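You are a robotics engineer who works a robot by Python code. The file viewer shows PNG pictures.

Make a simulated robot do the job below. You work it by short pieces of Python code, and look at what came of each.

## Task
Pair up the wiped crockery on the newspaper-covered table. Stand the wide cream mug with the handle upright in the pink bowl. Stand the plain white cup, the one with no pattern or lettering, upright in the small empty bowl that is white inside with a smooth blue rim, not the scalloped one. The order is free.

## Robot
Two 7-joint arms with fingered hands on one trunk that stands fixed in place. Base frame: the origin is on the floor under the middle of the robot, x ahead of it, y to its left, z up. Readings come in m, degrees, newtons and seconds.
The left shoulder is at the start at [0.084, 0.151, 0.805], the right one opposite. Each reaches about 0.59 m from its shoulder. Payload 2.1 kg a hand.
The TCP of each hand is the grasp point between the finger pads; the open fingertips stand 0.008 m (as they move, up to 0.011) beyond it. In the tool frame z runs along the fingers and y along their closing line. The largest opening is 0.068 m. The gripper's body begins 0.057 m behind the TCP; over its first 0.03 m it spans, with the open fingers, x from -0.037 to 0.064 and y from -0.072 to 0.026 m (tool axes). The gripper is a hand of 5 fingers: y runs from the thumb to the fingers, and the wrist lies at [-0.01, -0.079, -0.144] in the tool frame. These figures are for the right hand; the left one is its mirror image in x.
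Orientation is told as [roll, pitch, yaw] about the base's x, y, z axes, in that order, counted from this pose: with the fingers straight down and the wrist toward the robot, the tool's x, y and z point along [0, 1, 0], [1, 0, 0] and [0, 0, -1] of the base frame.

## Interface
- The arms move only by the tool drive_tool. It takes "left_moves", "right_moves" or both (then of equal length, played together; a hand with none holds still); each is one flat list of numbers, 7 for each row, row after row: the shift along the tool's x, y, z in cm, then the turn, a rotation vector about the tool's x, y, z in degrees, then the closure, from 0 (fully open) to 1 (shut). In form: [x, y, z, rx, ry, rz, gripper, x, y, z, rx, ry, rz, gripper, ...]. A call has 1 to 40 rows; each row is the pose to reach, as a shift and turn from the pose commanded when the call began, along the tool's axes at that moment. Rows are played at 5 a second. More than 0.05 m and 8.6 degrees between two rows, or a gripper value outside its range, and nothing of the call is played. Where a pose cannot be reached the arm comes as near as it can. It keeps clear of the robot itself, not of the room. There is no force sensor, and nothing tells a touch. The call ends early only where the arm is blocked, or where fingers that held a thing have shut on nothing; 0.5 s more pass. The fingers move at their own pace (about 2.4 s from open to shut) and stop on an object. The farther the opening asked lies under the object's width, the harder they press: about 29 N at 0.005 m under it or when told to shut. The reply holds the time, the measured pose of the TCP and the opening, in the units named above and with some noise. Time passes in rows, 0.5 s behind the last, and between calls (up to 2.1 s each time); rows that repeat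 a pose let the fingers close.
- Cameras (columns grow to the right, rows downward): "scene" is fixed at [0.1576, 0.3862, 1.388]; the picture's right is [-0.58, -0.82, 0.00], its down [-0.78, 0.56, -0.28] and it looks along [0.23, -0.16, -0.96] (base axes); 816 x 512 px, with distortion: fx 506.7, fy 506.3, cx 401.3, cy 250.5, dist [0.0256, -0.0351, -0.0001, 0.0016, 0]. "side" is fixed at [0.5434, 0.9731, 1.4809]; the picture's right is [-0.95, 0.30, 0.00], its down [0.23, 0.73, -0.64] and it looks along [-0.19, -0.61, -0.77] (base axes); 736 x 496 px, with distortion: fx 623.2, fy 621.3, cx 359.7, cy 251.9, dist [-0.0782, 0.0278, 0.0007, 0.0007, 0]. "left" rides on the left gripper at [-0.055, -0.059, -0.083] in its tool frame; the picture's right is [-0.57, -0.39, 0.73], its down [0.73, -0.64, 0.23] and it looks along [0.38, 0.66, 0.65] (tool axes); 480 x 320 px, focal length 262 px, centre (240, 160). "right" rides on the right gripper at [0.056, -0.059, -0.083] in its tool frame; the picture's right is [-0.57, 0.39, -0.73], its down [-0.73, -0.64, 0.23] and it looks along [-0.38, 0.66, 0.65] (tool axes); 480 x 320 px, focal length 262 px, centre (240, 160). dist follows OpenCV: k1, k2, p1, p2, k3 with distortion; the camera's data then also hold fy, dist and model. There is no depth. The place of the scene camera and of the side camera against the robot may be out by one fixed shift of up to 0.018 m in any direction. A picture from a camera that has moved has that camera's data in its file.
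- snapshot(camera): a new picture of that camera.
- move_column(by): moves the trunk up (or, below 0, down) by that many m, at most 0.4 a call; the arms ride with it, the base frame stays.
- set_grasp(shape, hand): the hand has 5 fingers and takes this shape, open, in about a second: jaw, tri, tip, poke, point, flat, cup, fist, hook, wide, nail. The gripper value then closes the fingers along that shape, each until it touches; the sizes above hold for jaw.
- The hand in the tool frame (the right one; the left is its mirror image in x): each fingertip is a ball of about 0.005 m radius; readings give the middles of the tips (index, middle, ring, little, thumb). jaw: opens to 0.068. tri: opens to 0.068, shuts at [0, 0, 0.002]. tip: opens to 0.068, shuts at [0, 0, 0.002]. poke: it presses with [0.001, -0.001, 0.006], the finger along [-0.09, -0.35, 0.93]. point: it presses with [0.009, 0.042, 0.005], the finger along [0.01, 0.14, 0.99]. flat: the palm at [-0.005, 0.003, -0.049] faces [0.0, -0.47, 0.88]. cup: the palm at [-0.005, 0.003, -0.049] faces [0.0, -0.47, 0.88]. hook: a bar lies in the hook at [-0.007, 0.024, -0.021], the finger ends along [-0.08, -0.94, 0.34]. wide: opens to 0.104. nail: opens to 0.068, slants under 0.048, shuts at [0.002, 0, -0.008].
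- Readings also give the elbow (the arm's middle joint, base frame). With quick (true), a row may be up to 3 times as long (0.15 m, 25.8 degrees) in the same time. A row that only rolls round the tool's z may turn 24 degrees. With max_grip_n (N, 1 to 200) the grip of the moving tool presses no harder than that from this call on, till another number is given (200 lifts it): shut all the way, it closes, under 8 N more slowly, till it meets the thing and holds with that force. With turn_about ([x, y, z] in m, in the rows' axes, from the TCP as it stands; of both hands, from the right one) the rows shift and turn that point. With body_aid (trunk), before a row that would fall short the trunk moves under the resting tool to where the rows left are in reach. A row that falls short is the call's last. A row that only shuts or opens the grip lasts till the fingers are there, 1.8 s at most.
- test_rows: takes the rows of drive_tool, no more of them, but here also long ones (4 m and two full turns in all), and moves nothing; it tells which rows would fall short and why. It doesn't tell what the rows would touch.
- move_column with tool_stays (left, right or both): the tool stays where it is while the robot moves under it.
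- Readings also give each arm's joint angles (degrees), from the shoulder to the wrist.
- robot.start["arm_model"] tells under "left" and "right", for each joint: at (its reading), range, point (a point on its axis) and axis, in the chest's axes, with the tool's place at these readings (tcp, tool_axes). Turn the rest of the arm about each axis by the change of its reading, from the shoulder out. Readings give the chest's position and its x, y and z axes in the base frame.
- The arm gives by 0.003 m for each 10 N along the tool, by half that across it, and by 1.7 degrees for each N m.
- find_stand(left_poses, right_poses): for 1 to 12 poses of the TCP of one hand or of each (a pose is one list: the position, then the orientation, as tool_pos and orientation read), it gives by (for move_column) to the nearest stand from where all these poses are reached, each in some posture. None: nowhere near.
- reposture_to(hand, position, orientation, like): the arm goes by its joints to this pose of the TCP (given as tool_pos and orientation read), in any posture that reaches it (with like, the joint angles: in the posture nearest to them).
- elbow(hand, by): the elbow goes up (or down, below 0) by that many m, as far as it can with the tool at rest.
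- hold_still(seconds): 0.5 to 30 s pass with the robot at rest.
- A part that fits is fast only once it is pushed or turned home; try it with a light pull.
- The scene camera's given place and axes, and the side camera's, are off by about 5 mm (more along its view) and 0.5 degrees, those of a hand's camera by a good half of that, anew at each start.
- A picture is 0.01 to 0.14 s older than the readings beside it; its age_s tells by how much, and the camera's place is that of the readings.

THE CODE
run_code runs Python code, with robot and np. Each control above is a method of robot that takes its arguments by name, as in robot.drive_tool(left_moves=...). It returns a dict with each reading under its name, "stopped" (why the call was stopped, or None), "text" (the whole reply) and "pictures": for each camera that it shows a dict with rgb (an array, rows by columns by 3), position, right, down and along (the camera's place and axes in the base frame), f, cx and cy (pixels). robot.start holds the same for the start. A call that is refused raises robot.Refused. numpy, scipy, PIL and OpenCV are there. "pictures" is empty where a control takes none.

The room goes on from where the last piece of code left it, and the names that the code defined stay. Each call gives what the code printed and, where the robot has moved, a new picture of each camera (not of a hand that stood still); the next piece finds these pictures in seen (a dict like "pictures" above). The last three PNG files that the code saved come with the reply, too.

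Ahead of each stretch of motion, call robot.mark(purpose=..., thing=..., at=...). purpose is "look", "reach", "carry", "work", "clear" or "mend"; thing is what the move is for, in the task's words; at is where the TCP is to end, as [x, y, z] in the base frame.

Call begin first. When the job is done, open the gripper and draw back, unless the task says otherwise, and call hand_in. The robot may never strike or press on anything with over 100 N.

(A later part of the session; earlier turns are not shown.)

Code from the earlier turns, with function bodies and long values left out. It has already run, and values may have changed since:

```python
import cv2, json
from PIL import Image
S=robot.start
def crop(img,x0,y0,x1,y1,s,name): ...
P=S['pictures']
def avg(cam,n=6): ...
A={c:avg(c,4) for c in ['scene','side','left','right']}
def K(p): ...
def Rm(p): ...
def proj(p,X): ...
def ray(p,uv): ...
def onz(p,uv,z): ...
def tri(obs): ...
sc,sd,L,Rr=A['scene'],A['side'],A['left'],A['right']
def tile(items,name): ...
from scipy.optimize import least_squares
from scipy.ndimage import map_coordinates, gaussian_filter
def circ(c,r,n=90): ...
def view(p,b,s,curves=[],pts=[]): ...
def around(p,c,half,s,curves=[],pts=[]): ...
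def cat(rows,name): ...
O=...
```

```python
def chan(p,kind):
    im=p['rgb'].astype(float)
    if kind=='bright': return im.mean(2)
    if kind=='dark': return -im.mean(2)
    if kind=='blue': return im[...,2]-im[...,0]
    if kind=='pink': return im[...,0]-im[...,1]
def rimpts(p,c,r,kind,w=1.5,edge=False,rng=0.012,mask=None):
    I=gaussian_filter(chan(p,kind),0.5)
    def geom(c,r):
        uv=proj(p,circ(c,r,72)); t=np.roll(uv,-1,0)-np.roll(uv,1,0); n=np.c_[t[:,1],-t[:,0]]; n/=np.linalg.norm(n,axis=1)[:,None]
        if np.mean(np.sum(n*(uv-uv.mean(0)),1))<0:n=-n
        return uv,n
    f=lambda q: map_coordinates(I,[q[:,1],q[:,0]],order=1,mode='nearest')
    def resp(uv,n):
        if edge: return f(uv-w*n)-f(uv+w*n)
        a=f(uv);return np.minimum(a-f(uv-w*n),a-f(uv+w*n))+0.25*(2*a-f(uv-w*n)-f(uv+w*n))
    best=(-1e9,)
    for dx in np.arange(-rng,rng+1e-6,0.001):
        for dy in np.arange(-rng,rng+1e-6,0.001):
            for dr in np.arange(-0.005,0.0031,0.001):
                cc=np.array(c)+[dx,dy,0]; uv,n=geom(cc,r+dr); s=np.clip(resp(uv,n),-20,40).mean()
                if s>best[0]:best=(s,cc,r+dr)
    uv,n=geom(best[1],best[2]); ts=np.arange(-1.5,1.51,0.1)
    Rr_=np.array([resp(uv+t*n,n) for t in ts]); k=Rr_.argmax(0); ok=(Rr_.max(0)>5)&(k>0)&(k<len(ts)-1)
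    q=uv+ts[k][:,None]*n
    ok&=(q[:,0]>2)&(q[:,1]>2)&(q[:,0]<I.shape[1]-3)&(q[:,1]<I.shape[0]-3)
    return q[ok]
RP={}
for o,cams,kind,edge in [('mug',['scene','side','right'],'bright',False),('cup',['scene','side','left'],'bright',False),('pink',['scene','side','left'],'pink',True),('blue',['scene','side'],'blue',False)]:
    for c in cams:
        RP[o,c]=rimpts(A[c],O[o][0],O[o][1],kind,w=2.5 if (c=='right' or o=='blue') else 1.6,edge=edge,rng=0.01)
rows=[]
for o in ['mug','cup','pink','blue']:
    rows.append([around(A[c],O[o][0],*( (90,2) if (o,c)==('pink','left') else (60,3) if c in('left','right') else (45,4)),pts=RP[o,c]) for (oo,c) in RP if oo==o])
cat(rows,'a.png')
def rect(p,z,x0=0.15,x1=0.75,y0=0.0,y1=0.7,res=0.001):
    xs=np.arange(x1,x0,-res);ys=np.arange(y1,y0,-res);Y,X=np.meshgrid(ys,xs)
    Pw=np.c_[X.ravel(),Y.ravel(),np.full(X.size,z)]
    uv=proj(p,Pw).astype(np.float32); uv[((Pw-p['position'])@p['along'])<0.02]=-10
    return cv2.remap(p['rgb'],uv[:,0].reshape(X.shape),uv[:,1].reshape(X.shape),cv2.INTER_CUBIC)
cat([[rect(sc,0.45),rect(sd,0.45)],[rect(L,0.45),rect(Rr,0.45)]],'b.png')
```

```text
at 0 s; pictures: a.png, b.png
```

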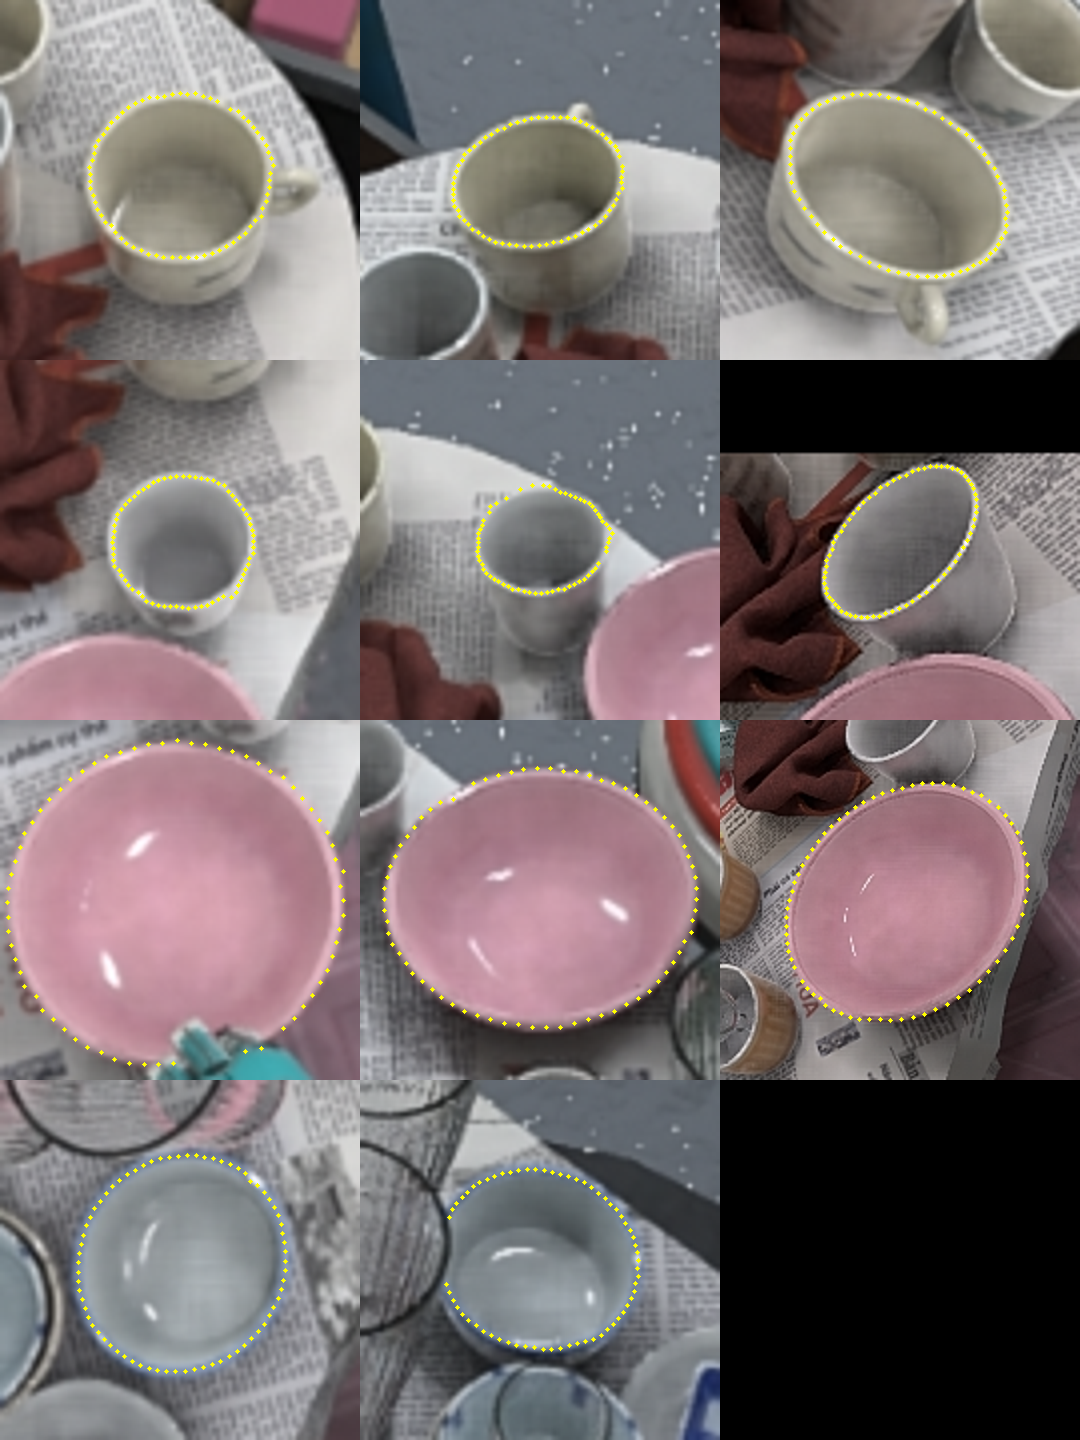

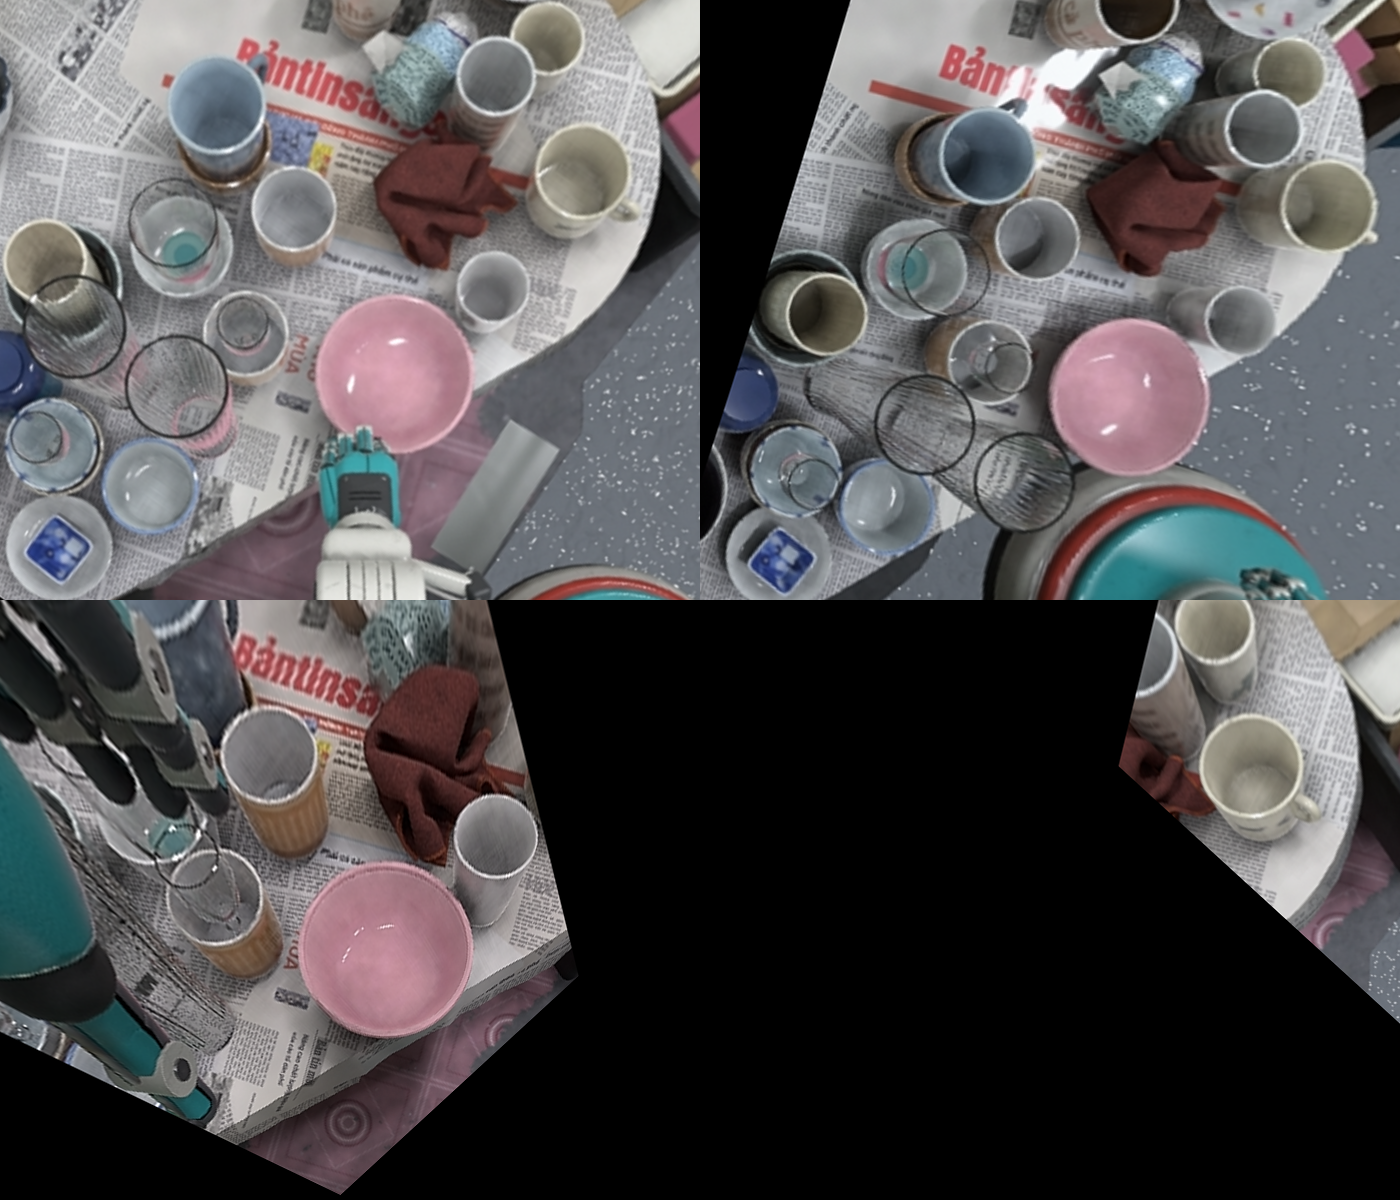

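```python
from scipy.spatial.transform import Rotation as Rot
def patch(p,x,y,z,h,res=0.001):
    im=rect(p,z,x-h+res*0.5-res,x+h,y-h+res*0.5-res,y+h,res); return im
def match(pa,pb,x,y,z,h=0.02,s=0.014):
    a=patch(pa,x,y,z,h).astype(np.float32).mean(2); b=patch(pb,x,y,z,h+s).astype(np.float32).mean(2)
    if (a<1).mean()>0.01 or (b<1).mean()>0.2: return None
    hp=lambda i: gaussian_filter(i,1.3)-gaussian_filter(i,6)
    m=cv2.matchTemplate(hp(b),hp(a),cv2.TM_CCOEFF_NORMED); k=np.unravel_index(m.argmax(),m.shape)
    if min(k)==0 or k[0]==m.shape[0]-1 or k[1]==m.shape[1]-1: return None
    sub=lambda l,c,r: 0.5*(l-r)/(l-2*c+r)
    di=k[0]+sub(m[k[0]-1,k[1]],m[k],m[k[0]+1,k[1]])-s/0.001; dj=k[1]+sub(m[k[0],k[1]-1],m[k],m[k[0],k[1]+1])-s/0.001
    return m.max(),-di*0.001,-dj*0.001
# candidate flat places (picked from the rectified scene picture: column,row)
cand=[(295,402),(300,352),(345,268),(350,170),(350,210),(260,55),(330,90),(318,22),(265,450),(300,460),(215,500),(555,280),(545,320),(590,115),(615,90),(620,60),(575,260),(160,150),(130,175),(280,290),(215,30),(180,545),(130,555),(600,100),(355,120)]
TM=[]
for (cj,ri) in cand:
    x=0.75-ri*0.001;y=0.7-cj*0.001; obs={'scene':proj(sc,[x,y,0.455])[0]}; s=''
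    for c in ['side','left','right']:
        m=match(sc,A[c],x,y,0.455,h=0.018)
        if m is not None:
            s+=f' {c}:{m[0]:.2f},{m[1]*1e3:.1f},{m[2]*1e3:.1f}'
            if m[0]>0.65: obs[c]=proj(A[c],[x+m[1],y+m[2],0.455])[0]
    print(round(x,3),round(y,3),s)
    if len(obs)>1: TM.append(obs)
```

```text
0.348 0.405  side:0.52,-1.8,-5.0 left:0.92,2.1,-0.8
0.398 0.4 
0.482 0.355  left:0.82,0.7,0.8
0.58 0.35  side:0.84,-3.0,-4.0 left:0.82,-0.2,1.6
0.54 0.35 
0.695 0.44  side:0.76,-3.5,-3.8 left:0.78,-1.0,0.1
0.66 0.37  side:0.32,-8.9,-10.4 left:0.90,-1.6,0.9
0.728 0.382  side:0.88,-4.0,-3.4 left:0.89,-1.7,0.9
0.3 0.435  side:0.50,13.2,5.5 left:0.87,2.8,-1.2
0.29 0.4  side:0.76,-11.9,0.0 left:0.97,3.1,-0.8
0.25 0.485  side:0.47,-1.0,-5.8 left:0.47,4.6,-2.7
0.47 0.145  side:0.60,12.1,-7.1
0.43 0.155  side:0.39,-12.3,-11.2
0.635 0.11  side:0.20,-5.3,-1.0 right:0.34,4.0,-3.9
0.66 0.085  side:0.34,-3.9,-2.3 right:0.91,-7.1,0.3
0.69 0.08  right:0.42,-7.6,0.4
0.49 0.125  side:0.69,-9.6,-0.9 right:0.87,-2.9,-2.2
0.6 0.54  side:0.65,-2.8,-4.1
0.575 0.57  side:0.78,-2.7,-4.7
0.46 0.42  side:0.40,-1.8,-3.9 left:0.34,1.0,-1.4
0.72 0.485  side:0.79,-2.8,-3.9
0.205 0.52  side:0.44,-1.2,-5.9
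0.195 0.57 
0.65 0.1  side:0.23,-5.2,-0.9 right:0.79,-7.1,-0.5
0.63 0.345  side:0.55,-3.1,-4.1 left:0.90,-0.8,1.0
at 0 s; pictures: none, as the robot has not moved
```

```python
def corr(p,d):
    q=dict(p); R0=Rm(p); R=Rot.from_rotvec(R0.T@d[3:6]).as_matrix()
    q['position']=p['position']+R0.T@d[:3]
    Rn=R0@R.T; q['right'],q['down'],q['along']=Rn; return q
# drop outliers
for o in TM:
    if 'side' in o:
        e=onz(sd,o['side'],0.455)[0]-onz(sc,o['scene'],0.455)[0]
        if abs(e[0]+0.003)>0.003 or abs(e[1]+0.004)>0.003: del o['side']
TM=[o for o in TM if len(o)>1]
cams=['scene','side','left','right']
V={c:(c,A[c]) for c in cams}   # view name -> (camera, picture)
def bundle(RP,TM,O0,verbose=True):
    names=sorted({o for o,_ in RP})
    x0=np.r_[np.zeros(24),np.zeros(3),0.455,np.concatenate([np.r_[O0[n][0],O0[n][1]] for n in names]),np.concatenate([onz(V[list(o)[0]][1],o[list(o)[0]],0.455)[0,:2] for o in TM])]
    def un(x):
        C={}
        for v,(c,p) in V.items():
            q=corr(p,x[6*cams.index(c):6*cams.index(c)+6])
            if c in('scene','side'): q['position']=q['position']+x[24:27]
            C[v]=q
        return C,x[27],{n:x[28+4*i:32+4*i] for i,n in enumerate(names)},x[28+4*len(names):].reshape(-1,2)
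    def res(x):
        C,zt,Ob,T=un(x); r=[]
        for i,c in enumerate(cams):
            k=1 if i<2 else 0.55
            r+=list(x[6*i:6*i+3]/(k*np.array([0.003,0.003,0.005])))+list(x[6*i+3:6*i+6]/np.radians(0.35*k))
        r+=list(x[24:27]/0.008)
        for (o,v),q in RP.items():
            W=onz(C[v],q,Ob[o][2]); d=np.linalg.norm(W[:,:2]-Ob[o][:2],axis=1)-Ob[o][3]
            px=np.linalg.norm(Ob[o][:3]-C[v]['position'])/C[v]['f']; e=d/px/1.0
            r+=list(np.sign(e)*np.sqrt(2*(np.sqrt(1+(e/0.4)**2)-1))*0.4)
        for t,o in zip(T,TM):
            for v,uv in o.items(): r+=list((proj(C[v],[t[0],t[1],zt])[0]-uv)/0.35)
        return np.array(r)
    s=least_squares(res,x0,x_scale=0.003); C,zt,Ob,T=un(s.x)
    sg=np.sqrt(np.diag(np.linalg.inv(s.jac.T@s.jac)))
    if verbose:
        print('cost',s.cost,len(s.fun),'table',zt,sg[27],'shift',s.x[24:27])
        for i,c in enumerate(cams): print(c,s.x[6*i:6*i+3]*1e3,np.degrees(s.x[6*i+3:6*i+6]))
        for i,n in enumerate(names): print(n,Ob[n],sg[28+4*i:32+4*i])
    return C,zt,Ob,s.x
C,zt,Ob,XB=bundle(RP,TM,O)
```

```text
cost 33.552312861419765 856 table 0.45076874038591386 0.003209107452209601 shift [ 0.0019 -0.0018 -0.0069]
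scene [ 0.4758 -1.155   5.4484] [-0.1172 -0.116  -0.0397]
side [ 1.0964  0.2252 -2.6809] [-0.1048 -0.0111  0.0243]
left [ 1.514   0.2106 -0.0009] [-0.0297  0.2271  0.0862]
right [ 0.8588 -1.3135 -2.2317] [0.0762 0.0141 0.169 ]
blue [0.2605 0.539  0.4964 0.043 ] [0.0019 0.0026 0.0029 0.0003]
cup [0.4395 0.2209 0.5187 0.0318] [0.0022 0.0015 0.0028 0.0002]
mug [0.546  0.1386 0.5182 0.0423] [0.0027 0.0017 0.0029 0.0003]
pink [0.3653 0.3095 0.4979 0.0747] [0.0019 0.0016 0.0029 0.0005]
at 0 s; pictures: none, as the robot has not moved
```

```python
cs,cd,cl,cr=C['scene'],C['side'],C['left'],C['right']
N={}
def fitc(obs,c0,r0):
    def res(x):
        r=[]
        for p,q in obs:
            W=onz(p,q,x[2]); r+=list((np.linalg.norm(W[:,:2]-x[:2],axis=1)-x[3])/(np.linalg.norm(x[:3]-p['position'])/p['f']))
        return np.array(r)
    s=least_squares(res,np.r_[c0,r0],loss='soft_l1',f_scale=0.4,x_scale=0.003); return s.x,np.sqrt(np.mean(s.fun**2))
for n,a,b,r,kind in [('glass1',(130+581/4,230+465/4),(140+789/3,210+381/3),0.042,'dark'),('glass2',(130+320/4,230+490/4),(140+756/3,210+537/3),0.042,'dark'),
  ('letter',(180+597/4,20+445/4),(140+190/3,210+229/3),0.036,'bright'),('smallcream',(180+639/4,20+343/4),(140+105/3,210+222/3),0.034,'bright'),
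  ('ram1',(180+398/4,20+862/4),(140+416/3,210+464/3),0.04,'bright'),('ram2',(130+650/4,230+289/4),(140+628/3,210+478/3),0.04,'bright'),
  ('shot2',(130+630/4,230+270/4),(140+625/3,210+450/3),0.023,'dark'),('stack',(130+406/4,230+746/4),(140+906/3,210+707/3),0.043,'bright'),
  ('shot3',(130+368/4,230+746/4),(140+914/3,210+673/3),0.023,'dark'),('dish',(130+541/4,230+935/4),(140+1056/3,210+691/3),0.052,'bright'),('glass3',(130+393/4,230+186/4),(140+506/3,210+575/3),0.04,'dark')]:
    X,_=tri([(cs,np.array(a)-0.5),(cd,np.array(b)-0.5)])
    obs=[(p,rimpts(p,X,r,kind,w=1.6,rng=0.003)) for p in (cs,cd)]
    N[n],e=fitc(obs,X,r); print(n,N[n],round(e,2))
g=N['glass1']
cur=[circ(v[:3],v[3]) for v in N.values()]
cur2=[circ([g[0],g[1],zt],0.03),circ([*Ob['cup'][:2],zt],0.025),circ([*Ob['mug'][:2],zt],0.035),circ([*Ob['blue'][:2],zt],0.03)]
cat([[view(cs,(170,250,350,500),4,cur+cur2),view(cd,(320,290,530,496),4,cur+cur2)]],'a.png')
cat([[view(cl,(170,0,430,320),3,cur+cur2),view(cr,(0,0,180,180),4,cur+cur2)]],'b.png')
print('handle tip',tri([(cs,(180+965/4-.5,20+497/4-.5)),(cr,(435/5-.5,630/5-.5)),(cd,(140+316/3-.5,210+83/3-.5))]))
```

```text
glass1 [0.3224 0.4923 0.6413 0.0396] 0.26
glass2 [0.3691 0.5727 0.6414 0.0396] 0.27
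letter [0.6152 0.2248 0.5506 0.0334] 0.27
smallcream [0.6697 0.1702 0.5142 0.0327] 0.42
ram1 [0.5152 0.4034 0.5098 0.0379] 0.25
ram2 [0.4001 0.4479 0.5089 0.0381] 0.38
shot2 [0.3998 0.4484 0.5446 0.0222] 0.25
stack [0.2972 0.629  0.5085 0.0407] 0.4
shot3 [0.297  0.6291 0.5521 0.0221] 0.32
dish [0.2044 0.6315 0.4692 0.0489] 0.49
glass3 [0.4864 0.5095 0.55   0.0384] 0.29
handle tip (array([0.5158, 0.089 , 0.5073]), [array([-0.3, -0.5]), array([-0.5,  0.4]), array([ 0.1, -0. ])])
at 0 s; pictures: a.png, b.png
```

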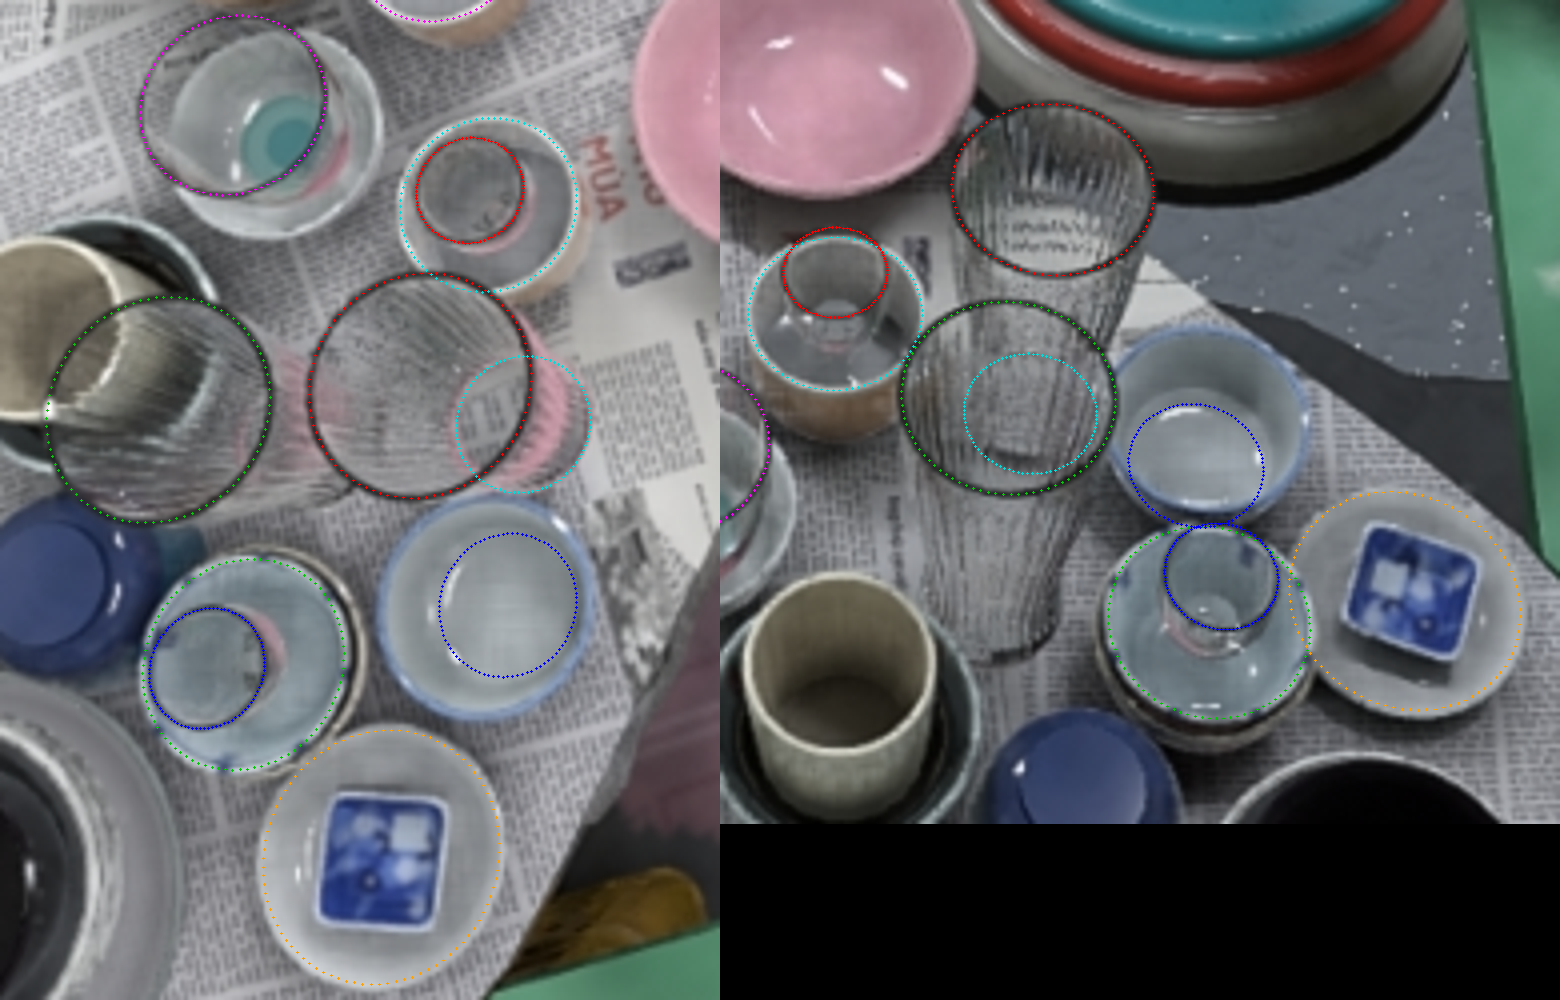

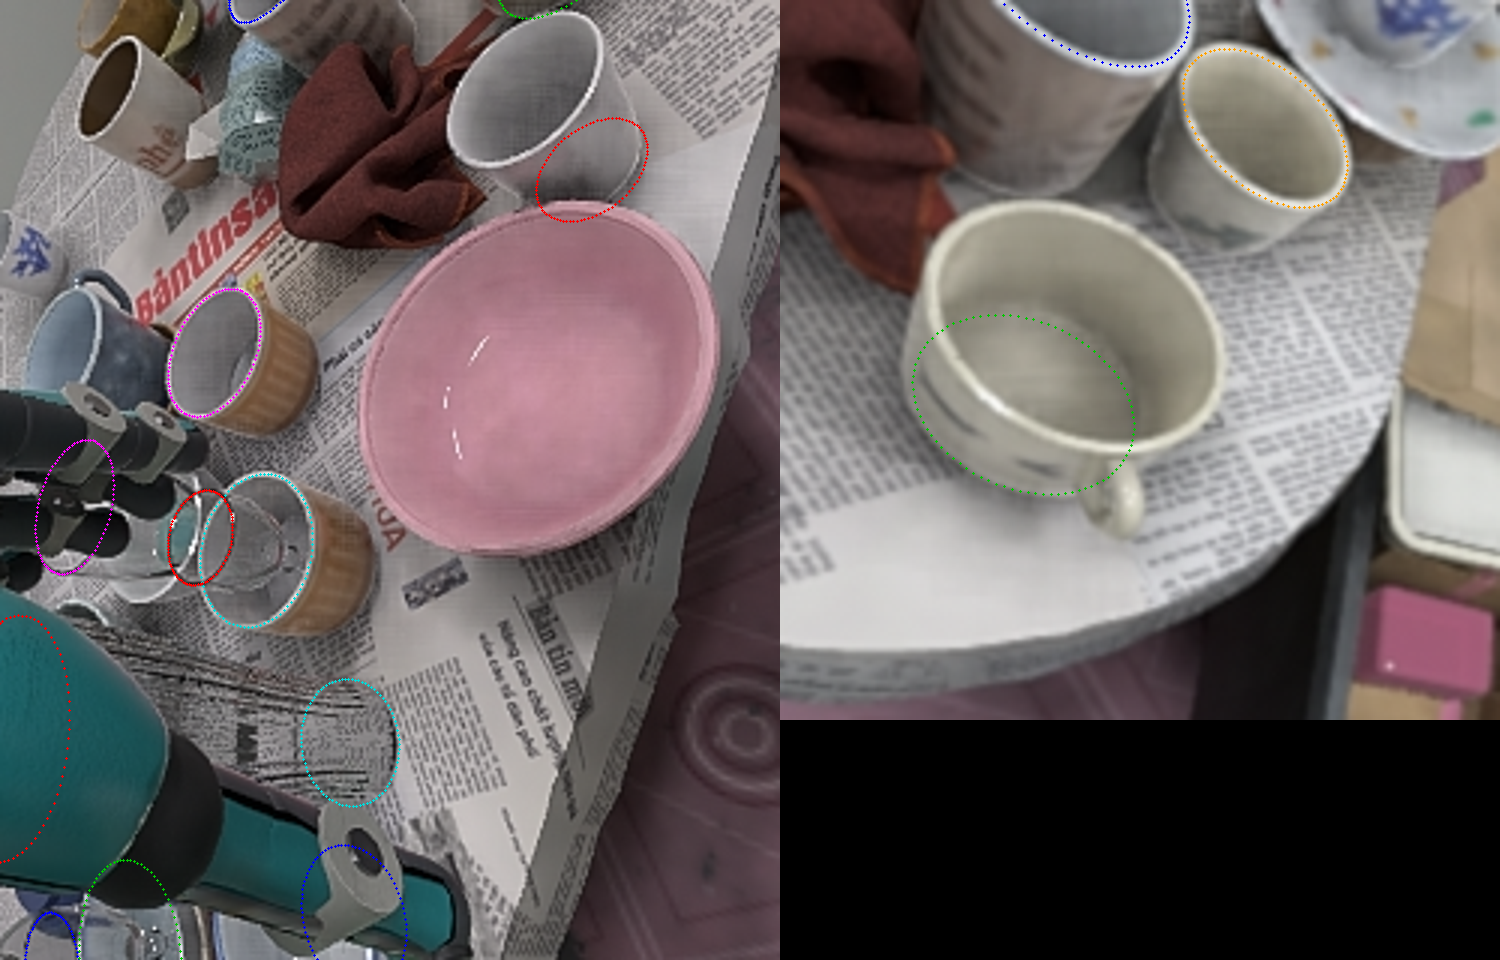

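```python
from scipy.interpolate import PchipInterpolator, CubicSpline
R0=np.array([[0,1,0],[1,0,0],[0,0,-1.]]).T
def Rori(o): return Rot.from_euler('xyz',o,degrees=True).as_matrix()@R0
cmd={'p':np.array(S['left_tool_pos']),'o':np.array(S['left_orientation']),'g':0.0}
def torows(poses,cm=None):
    cm=cm or cmd; Rc=Rori(cm['o']); rows=[]
    for q in poses:
        q=np.array(q,float)
        rows+=list(Rc.T@(q[:3]-cm['p'])*100)+list(Rot.from_matrix(Rc.T@Rori(q[3:6])).as_rotvec(degrees=True))+[float(np.clip(q[6],0,1))]
    return [float(v) for v in rows]
for nm,ps in [('mug',[[0.546,0.139,0.56,0,0,-10,0],[0.546,0.139,0.495,0,0,-10,0],[0.546,0.139,0.60,0,0,-10,0],[0.365,0.31,0.60,0,0,10,0],[0.365,0.31,0.50,0,0,10,0]]),
  ('cup',[[0.4395,0.221,0.57,0,0,0,0],[0.4395,0.221,0.495,0,0,0,0],[0.4395,0.221,0.60,0,0,0,0],[0.26,0.38,0.60,0,0,20,0],[0.22,0.50,0.59,0,0,30,0],[0.25,0.545,0.57,0,0,30,0],[0.26,0.539,0.50,0,0,30,0]])]:
    r=robot.test_rows(left_moves=torows(ps)); print(nm,r['text'])
r=robot.find_stand(left_poses=[[0.546,0.139,0.495,0,0,-10],[0.365,0.31,0.50,0,0,10],[0.4395,0.221,0.495,0,0,0],[0.26,0.539,0.50,0,0,30],[0.24,0.42,0.59,0,0,25]]); print(r['text'])
```

```text
mug every row is in reach
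left fingertips at the last pose, as now bent (base frame): [[0.402, 0.312, 0.499], [0.401, 0.323, 0.498], [0.399, 0.334, 0.501], [0.395, 0.343, 0.513], [0.325, 0.303, 0.499]]
cup every row is in reach
left fingertips at the last pose, as now bent (base frame): [[0.294, 0.554, 0.499], [0.29, 0.564, 0.498], [0.284, 0.574, 0.501], [0.277, 0.581, 0.513], [0.226, 0.519, 0.499]]
by: None
at 0 s; pictures: scene, side
```

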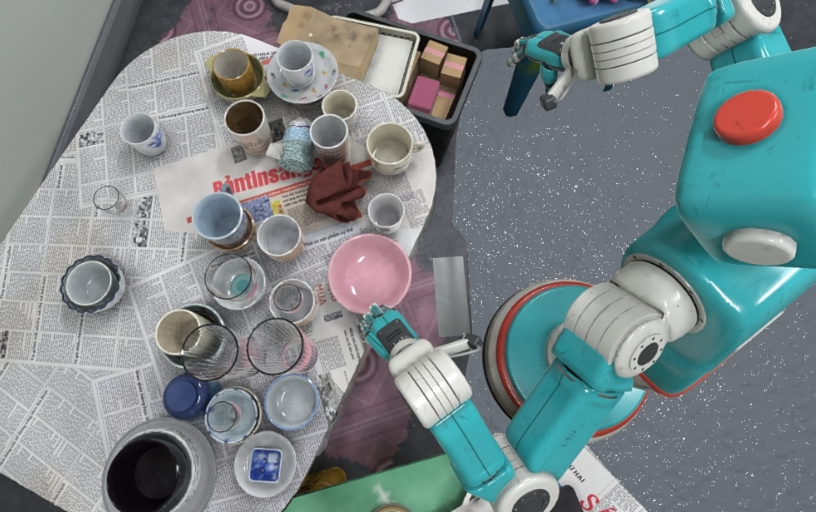

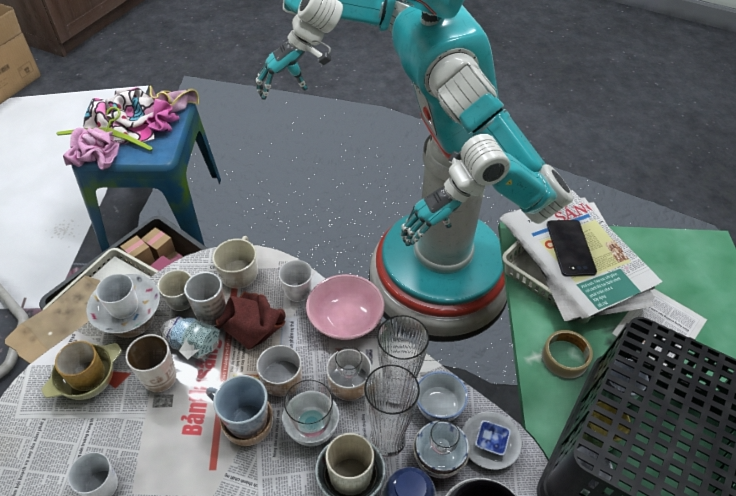

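```python
for q in [[0.546,0.139,0.495,0,0,-10],[0.546,0.139,0.505,0,-10,-5],[0.365,0.31,0.50,0,0,10],[0.4395,0.221,0.495,0,0,0],[0.26,0.539,0.50,0,0,30],[0.24,0.42,0.59,0,0,25]]:
    print(q,robot.find_stand(left_poses=[q])['text'])
AM=S['arm_model']['left']
def fk(q,st=S):
    pts=np.array(AM['point']);ax=np.array(AM['axis']);ax/=np.linalg.norm(ax,axis=1)[:,None]
    Rc=np.array(st['chest axes']).T; R=Rc.copy(); t=np.array(st['chest position'],float); out=[]
    for i in range(7):
        out.append(R@pts[i]+t)
        Ri=Rot.from_rotvec(ax[i]*np.radians(q[i]-AM['at'][i])).as_matrix()
        t=t+R@(pts[i]-Ri@pts[i]); R=R@Ri
    return R@np.array(AM['tcp'])+t,R@np.array(AM['tool_axes']).T,np.array(out)
p,R,J=fk(AM['at']);print(p,J)
print('upper',np.linalg.norm(J[3]-J[1]),'fore',np.linalg.norm(J[5]-J[3]),'wrist in tool',R.T@(J[5]-p),'flange',R.T@(J[6]-p))
for q in [[0.546,0.139,0.495,0,0,-10],[0.546,0.139,0.495,0,0,0],[0.546,0.139,0.495,0,-10,-5],[0.546,0.139,0.495,0,-20,-5],[0.26,0.539,0.50,0,0,30],[0.26,0.539,0.50,0,0,40]]:
    w=np.array(q[:3])+Rori(q[3:])@[0.01,-0.079,-0.144]; print(q,w,np.linalg.norm(w-J[1]))
```

```text
[0.546, 0.139, 0.495, 0, 0, -10] by: None
[0.546, 0.139, 0.505, 0, -10, -5] by: 0.0
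[0.365, 0.31, 0.5, 0, 0, 10] by: 0.0
[0.4395, 0.221, 0.495, 0, 0, 0] by: 0.0
[0.26, 0.539, 0.5, 0, 0, 30] by: None
[0.24, 0.42, 0.59, 0, 0, 25] by: 0.0
[0.2296 0.3433 0.7001] [[0.0834 0.0916 0.8056]
 [0.0834 0.1508 0.8057]
 [0.0554 0.1993 0.7715]
 [0.0048 0.3292 0.704 ]
 [0.0526 0.3539 0.7477]
 [0.1502 0.353  0.8439]
 [0.1833 0.353  0.8   ]]
upper 0.21985859830392124 fore 0.20314912005213384 wrist in tool [ 0.0099 -0.0792 -0.1438] flange [ 0.0099 -0.0461 -0.0999]
[0.546, 0.139, 0.495, 0, 0, -10] [0.4699 0.1626 0.639 ] 0.42113655286914037
[0.546, 0.139, 0.495, 0, 0, 0] [0.467 0.149 0.639] 0.4182809977684963
[0.546, 0.139, 0.495, 0, -10, -5] [0.4445 0.1579 0.6231] 0.40469063836489527
[0.546, 0.139, 0.495, 0, -20, -5] [0.4239 0.1597 0.6033] 0.39619584711507677
[0.26, 0.539, 0.5, 0, 0, 30] [0.1866 0.5082 0.644 ] 0.4055888244864807
[0.26, 0.539, 0.5, 0, 0, 40] [0.1931 0.4959 0.644 ] 0.3965524803414602
at 0 s; pictures: scene, side
```

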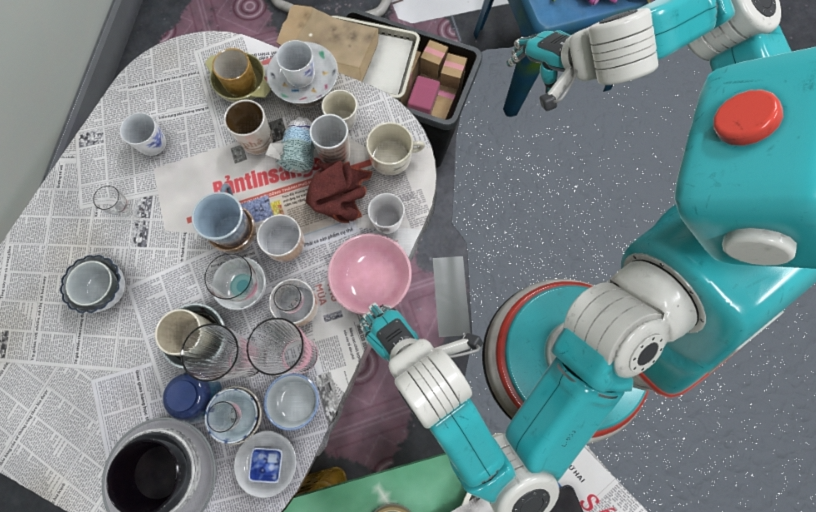

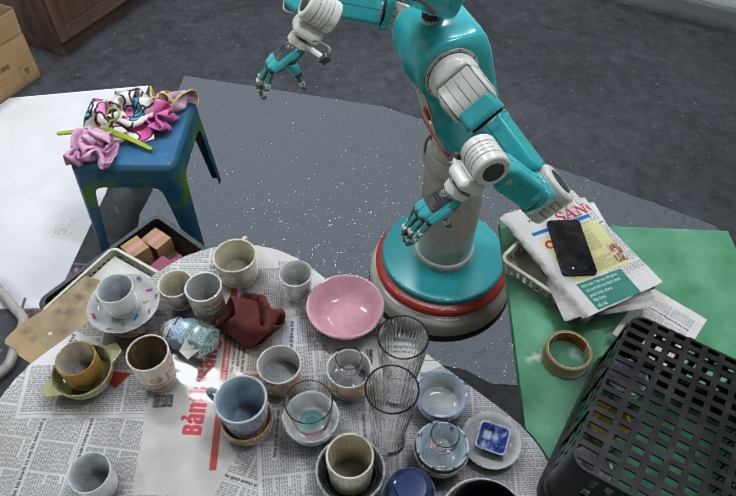

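```python
robot.mark(purpose="reach",thing="wide cream mug with the handle",at=[0.546,0.139,0.505])
r=robot.set_grasp(shape='wide',hand='left'); print(r['text'])
r=robot.move_column(by=-0.04); print(r['text']); st=r
```

```text
t: 0.9
left_tool_pos: [0.2333, 0.3435, 0.6994]
left_orientation: [-0.1, 0.1, 0.2]
left_finger_gap: 0.095
left_shape: wide
left_fingertips: [[-0.0045, 0.0542, -0.0067], [0.0071, 0.0552, -0.008], [0.0181, 0.0548, -0.0102], [0.0305, 0.0495, -0.0232], [-0.0002, -0.0547, -0.01]]
left_joint angles: [-22.5, 47.7, 81.6, 132.4, 84.4, -97.5, 0.5]
left_elbow: [0.0071, 0.3311, 0.7032]
right_tool_pos: [0.3917, 0.0149, 0.7887]
right_orientation: [-0.1, 0.1, 0.0]
right_finger_gap: 0.0675
right_shape: jaw
right_fingertips: [[0.0038, 0.0368, 0.0015], [-0.0068, 0.0389, 0.003], [-0.0175, 0.0388, 0.0005], [-0.0281, 0.0378, -0.0123], [0.0005, -0.0392, 0.0012]]
right_joint angles: [120.5, 15.8, -72.2, 102.9, -110.1, 105.0, -99.2]
right_elbow: [0.2931, -0.1872, 0.866]
trunk travel left (down, up): [-0.05, 0.854]
chest position: [0.0661, 0.0006, 0.8131]
chest axes: [[0.9565, -0.0003, -0.2919], [0.0001, 1.0, -0.0009], [0.2919, 0.0008, 0.9565]]
t: 2.4
left_tool_pos: [0.2324, 0.344, 0.6612]
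left_orientation: [0.0, 0.1, 0.2]
left_finger_gap: 0.0957
left_shape: wide
left_fingertips: [[-0.0039, 0.0558, -0.0082], [0.0067, 0.056, -0.0083], [0.0175, 0.0573, -0.0121], [0.0298, 0.0506, -0.0243], [-0.0004, -0.0558, -0.0104]]
left_joint angles: [-15.0, 45.8, 82.3, 133.1, 84.4, -103.2, -0.8]
left_elbow: [0.0238, 0.3239, 0.6499]
right_tool_pos: [0.3904, 0.014, 0.7486]
right_orientation: [-0.1, 0.1, 0.1]
right_finger_gap: 0.0675
right_shape: jaw
right_fingertips: [[0.0038, 0.0368, 0.0015], [-0.0068, 0.0389, 0.003], [-0.0175, 0.0388, 0.0005], [-0.0281, 0.0378, -0.0123], [0.0005, -0.0392, 0.0012]]
right_joint angles: [127.3, 17.1, -76.0, 105.2, -105.6, 102.3, -95.9]
right_elbow: [0.2967, -0.1925, 0.8368]
trunk travel left (down, up): [-0.01, 0.894]
chest position: [0.0757, 0.0002, 0.7725]
chest axes: [[0.9436, -0.0003, -0.3311], [0.0, 1.0, -0.0008], [0.3311, 0.0008, 0.9436]]
at 3 s; pictures: scene, right, left, side
```

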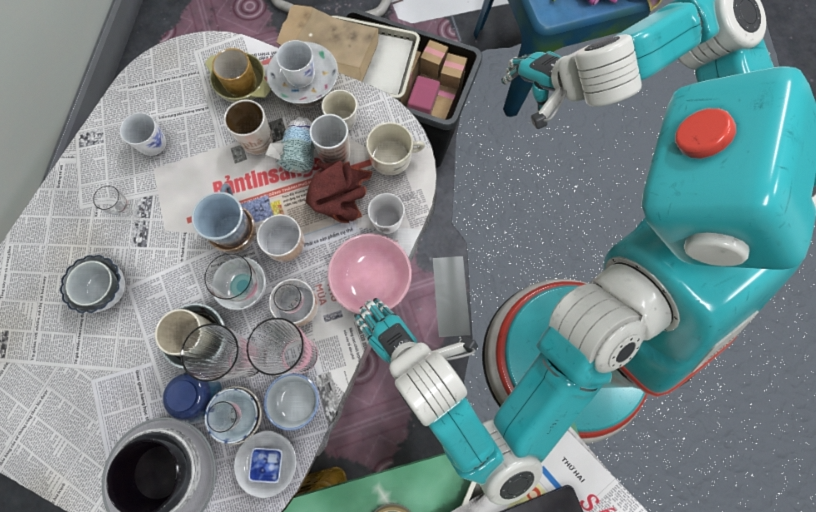

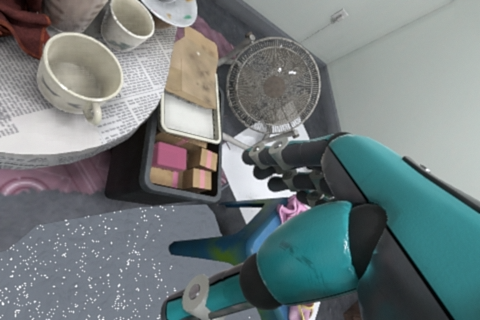

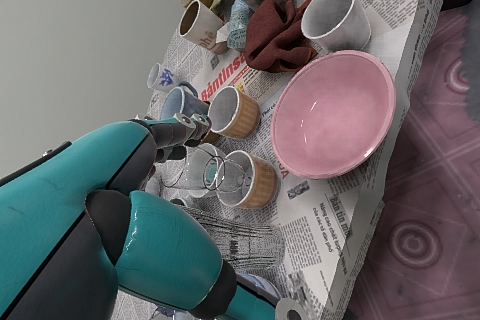

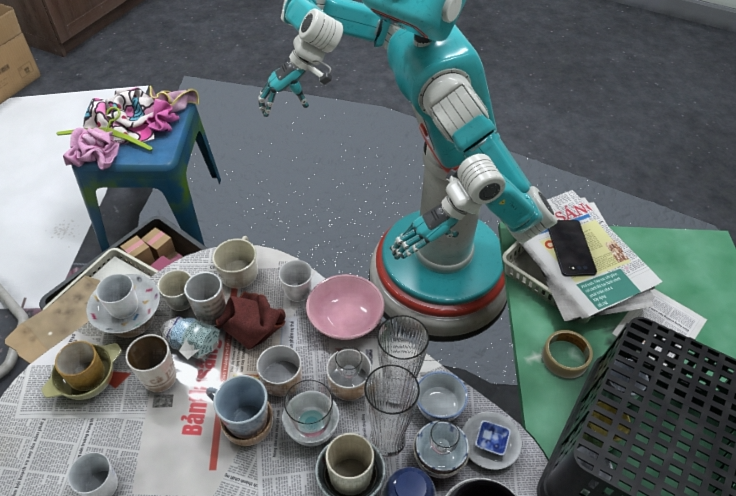

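```python
B={c:avg(c,3) for c in ['scene','side','left','right']}
def cc(cam,p):
    q=corr(p,XB[6*cams.index(cam):6*cams.index(cam)+6])
    if cam in('scene','side'): q['position']=q['position']+XB[24:27]
    return q
def toolplane(p,pos,ori,x,res=0.0003,yr=(-0.11,0.08),zr=(-0.15,0.03)):
    ys=np.arange(*yr,res);zs=np.arange(*zr,res);Y,Z=np.meshgrid(ys,zs)
    Pw=np.c_[np.full(Y.size,x),Y.ravel(),Z.ravel()]@Rori(ori).T+pos
    uv=proj(p,Pw).astype(np.float32); uv[((Pw-p['position'])@p['along'])<0.005]=-10
    im=cv2.remap(p['rgb'],uv[:,0].reshape(Y.shape),uv[:,1].reshape(Y.shape),cv2.INTER_CUBIC)
    for y in np.arange(yr[0],yr[1],0.01):
        for z in np.arange(zr[0],zr[1],0.01):
            cv2.circle(im,(int(round((y-yr[0])/res)),int(round((z-zr[0])/res))),3 if abs(y)<1e-6 or abs(z)<1e-6 else 1,(255,255,0),-1)
    return im
pl,ol=np.array(st['left_tool_pos']),st['left_orientation']
pr,orr=np.array(st['right_tool_pos']),st['right_orientation']
tips=np.array(st['left_fingertips'])@Rori(ol).T+pl
tipr=np.array(st['right_fingertips'])@Rori(orr).T+pr
cat([[toolplane(cc('side',B['side']),pl,ol,0.0),toolplane(cc('left',B['left']),pl,ol,-0.005)],[toolplane(cc('side',B['side']),pr,orr,0.003),toolplane(cc('right',B['right']),pr,orr,0.005)]],'a.png')
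cat([[view(cc('side',B['side']),(380,160,500,270),6,[tips]),view(cc('side',B['side']),(245,20,345,130),6,[tipr])],[view(cc('scene',B['scene']),(345,285,485,405),5,[tips]),view(cc('scene',B['scene']),(490,20,640,140),5,[tipr])]],'b.png')
cat([[view(cc('left',B['left']),(0,80,360,320),4,[tips])]],'c.png')
```

```text
at 10 s; pictures: a.png, b.png, c.png
```

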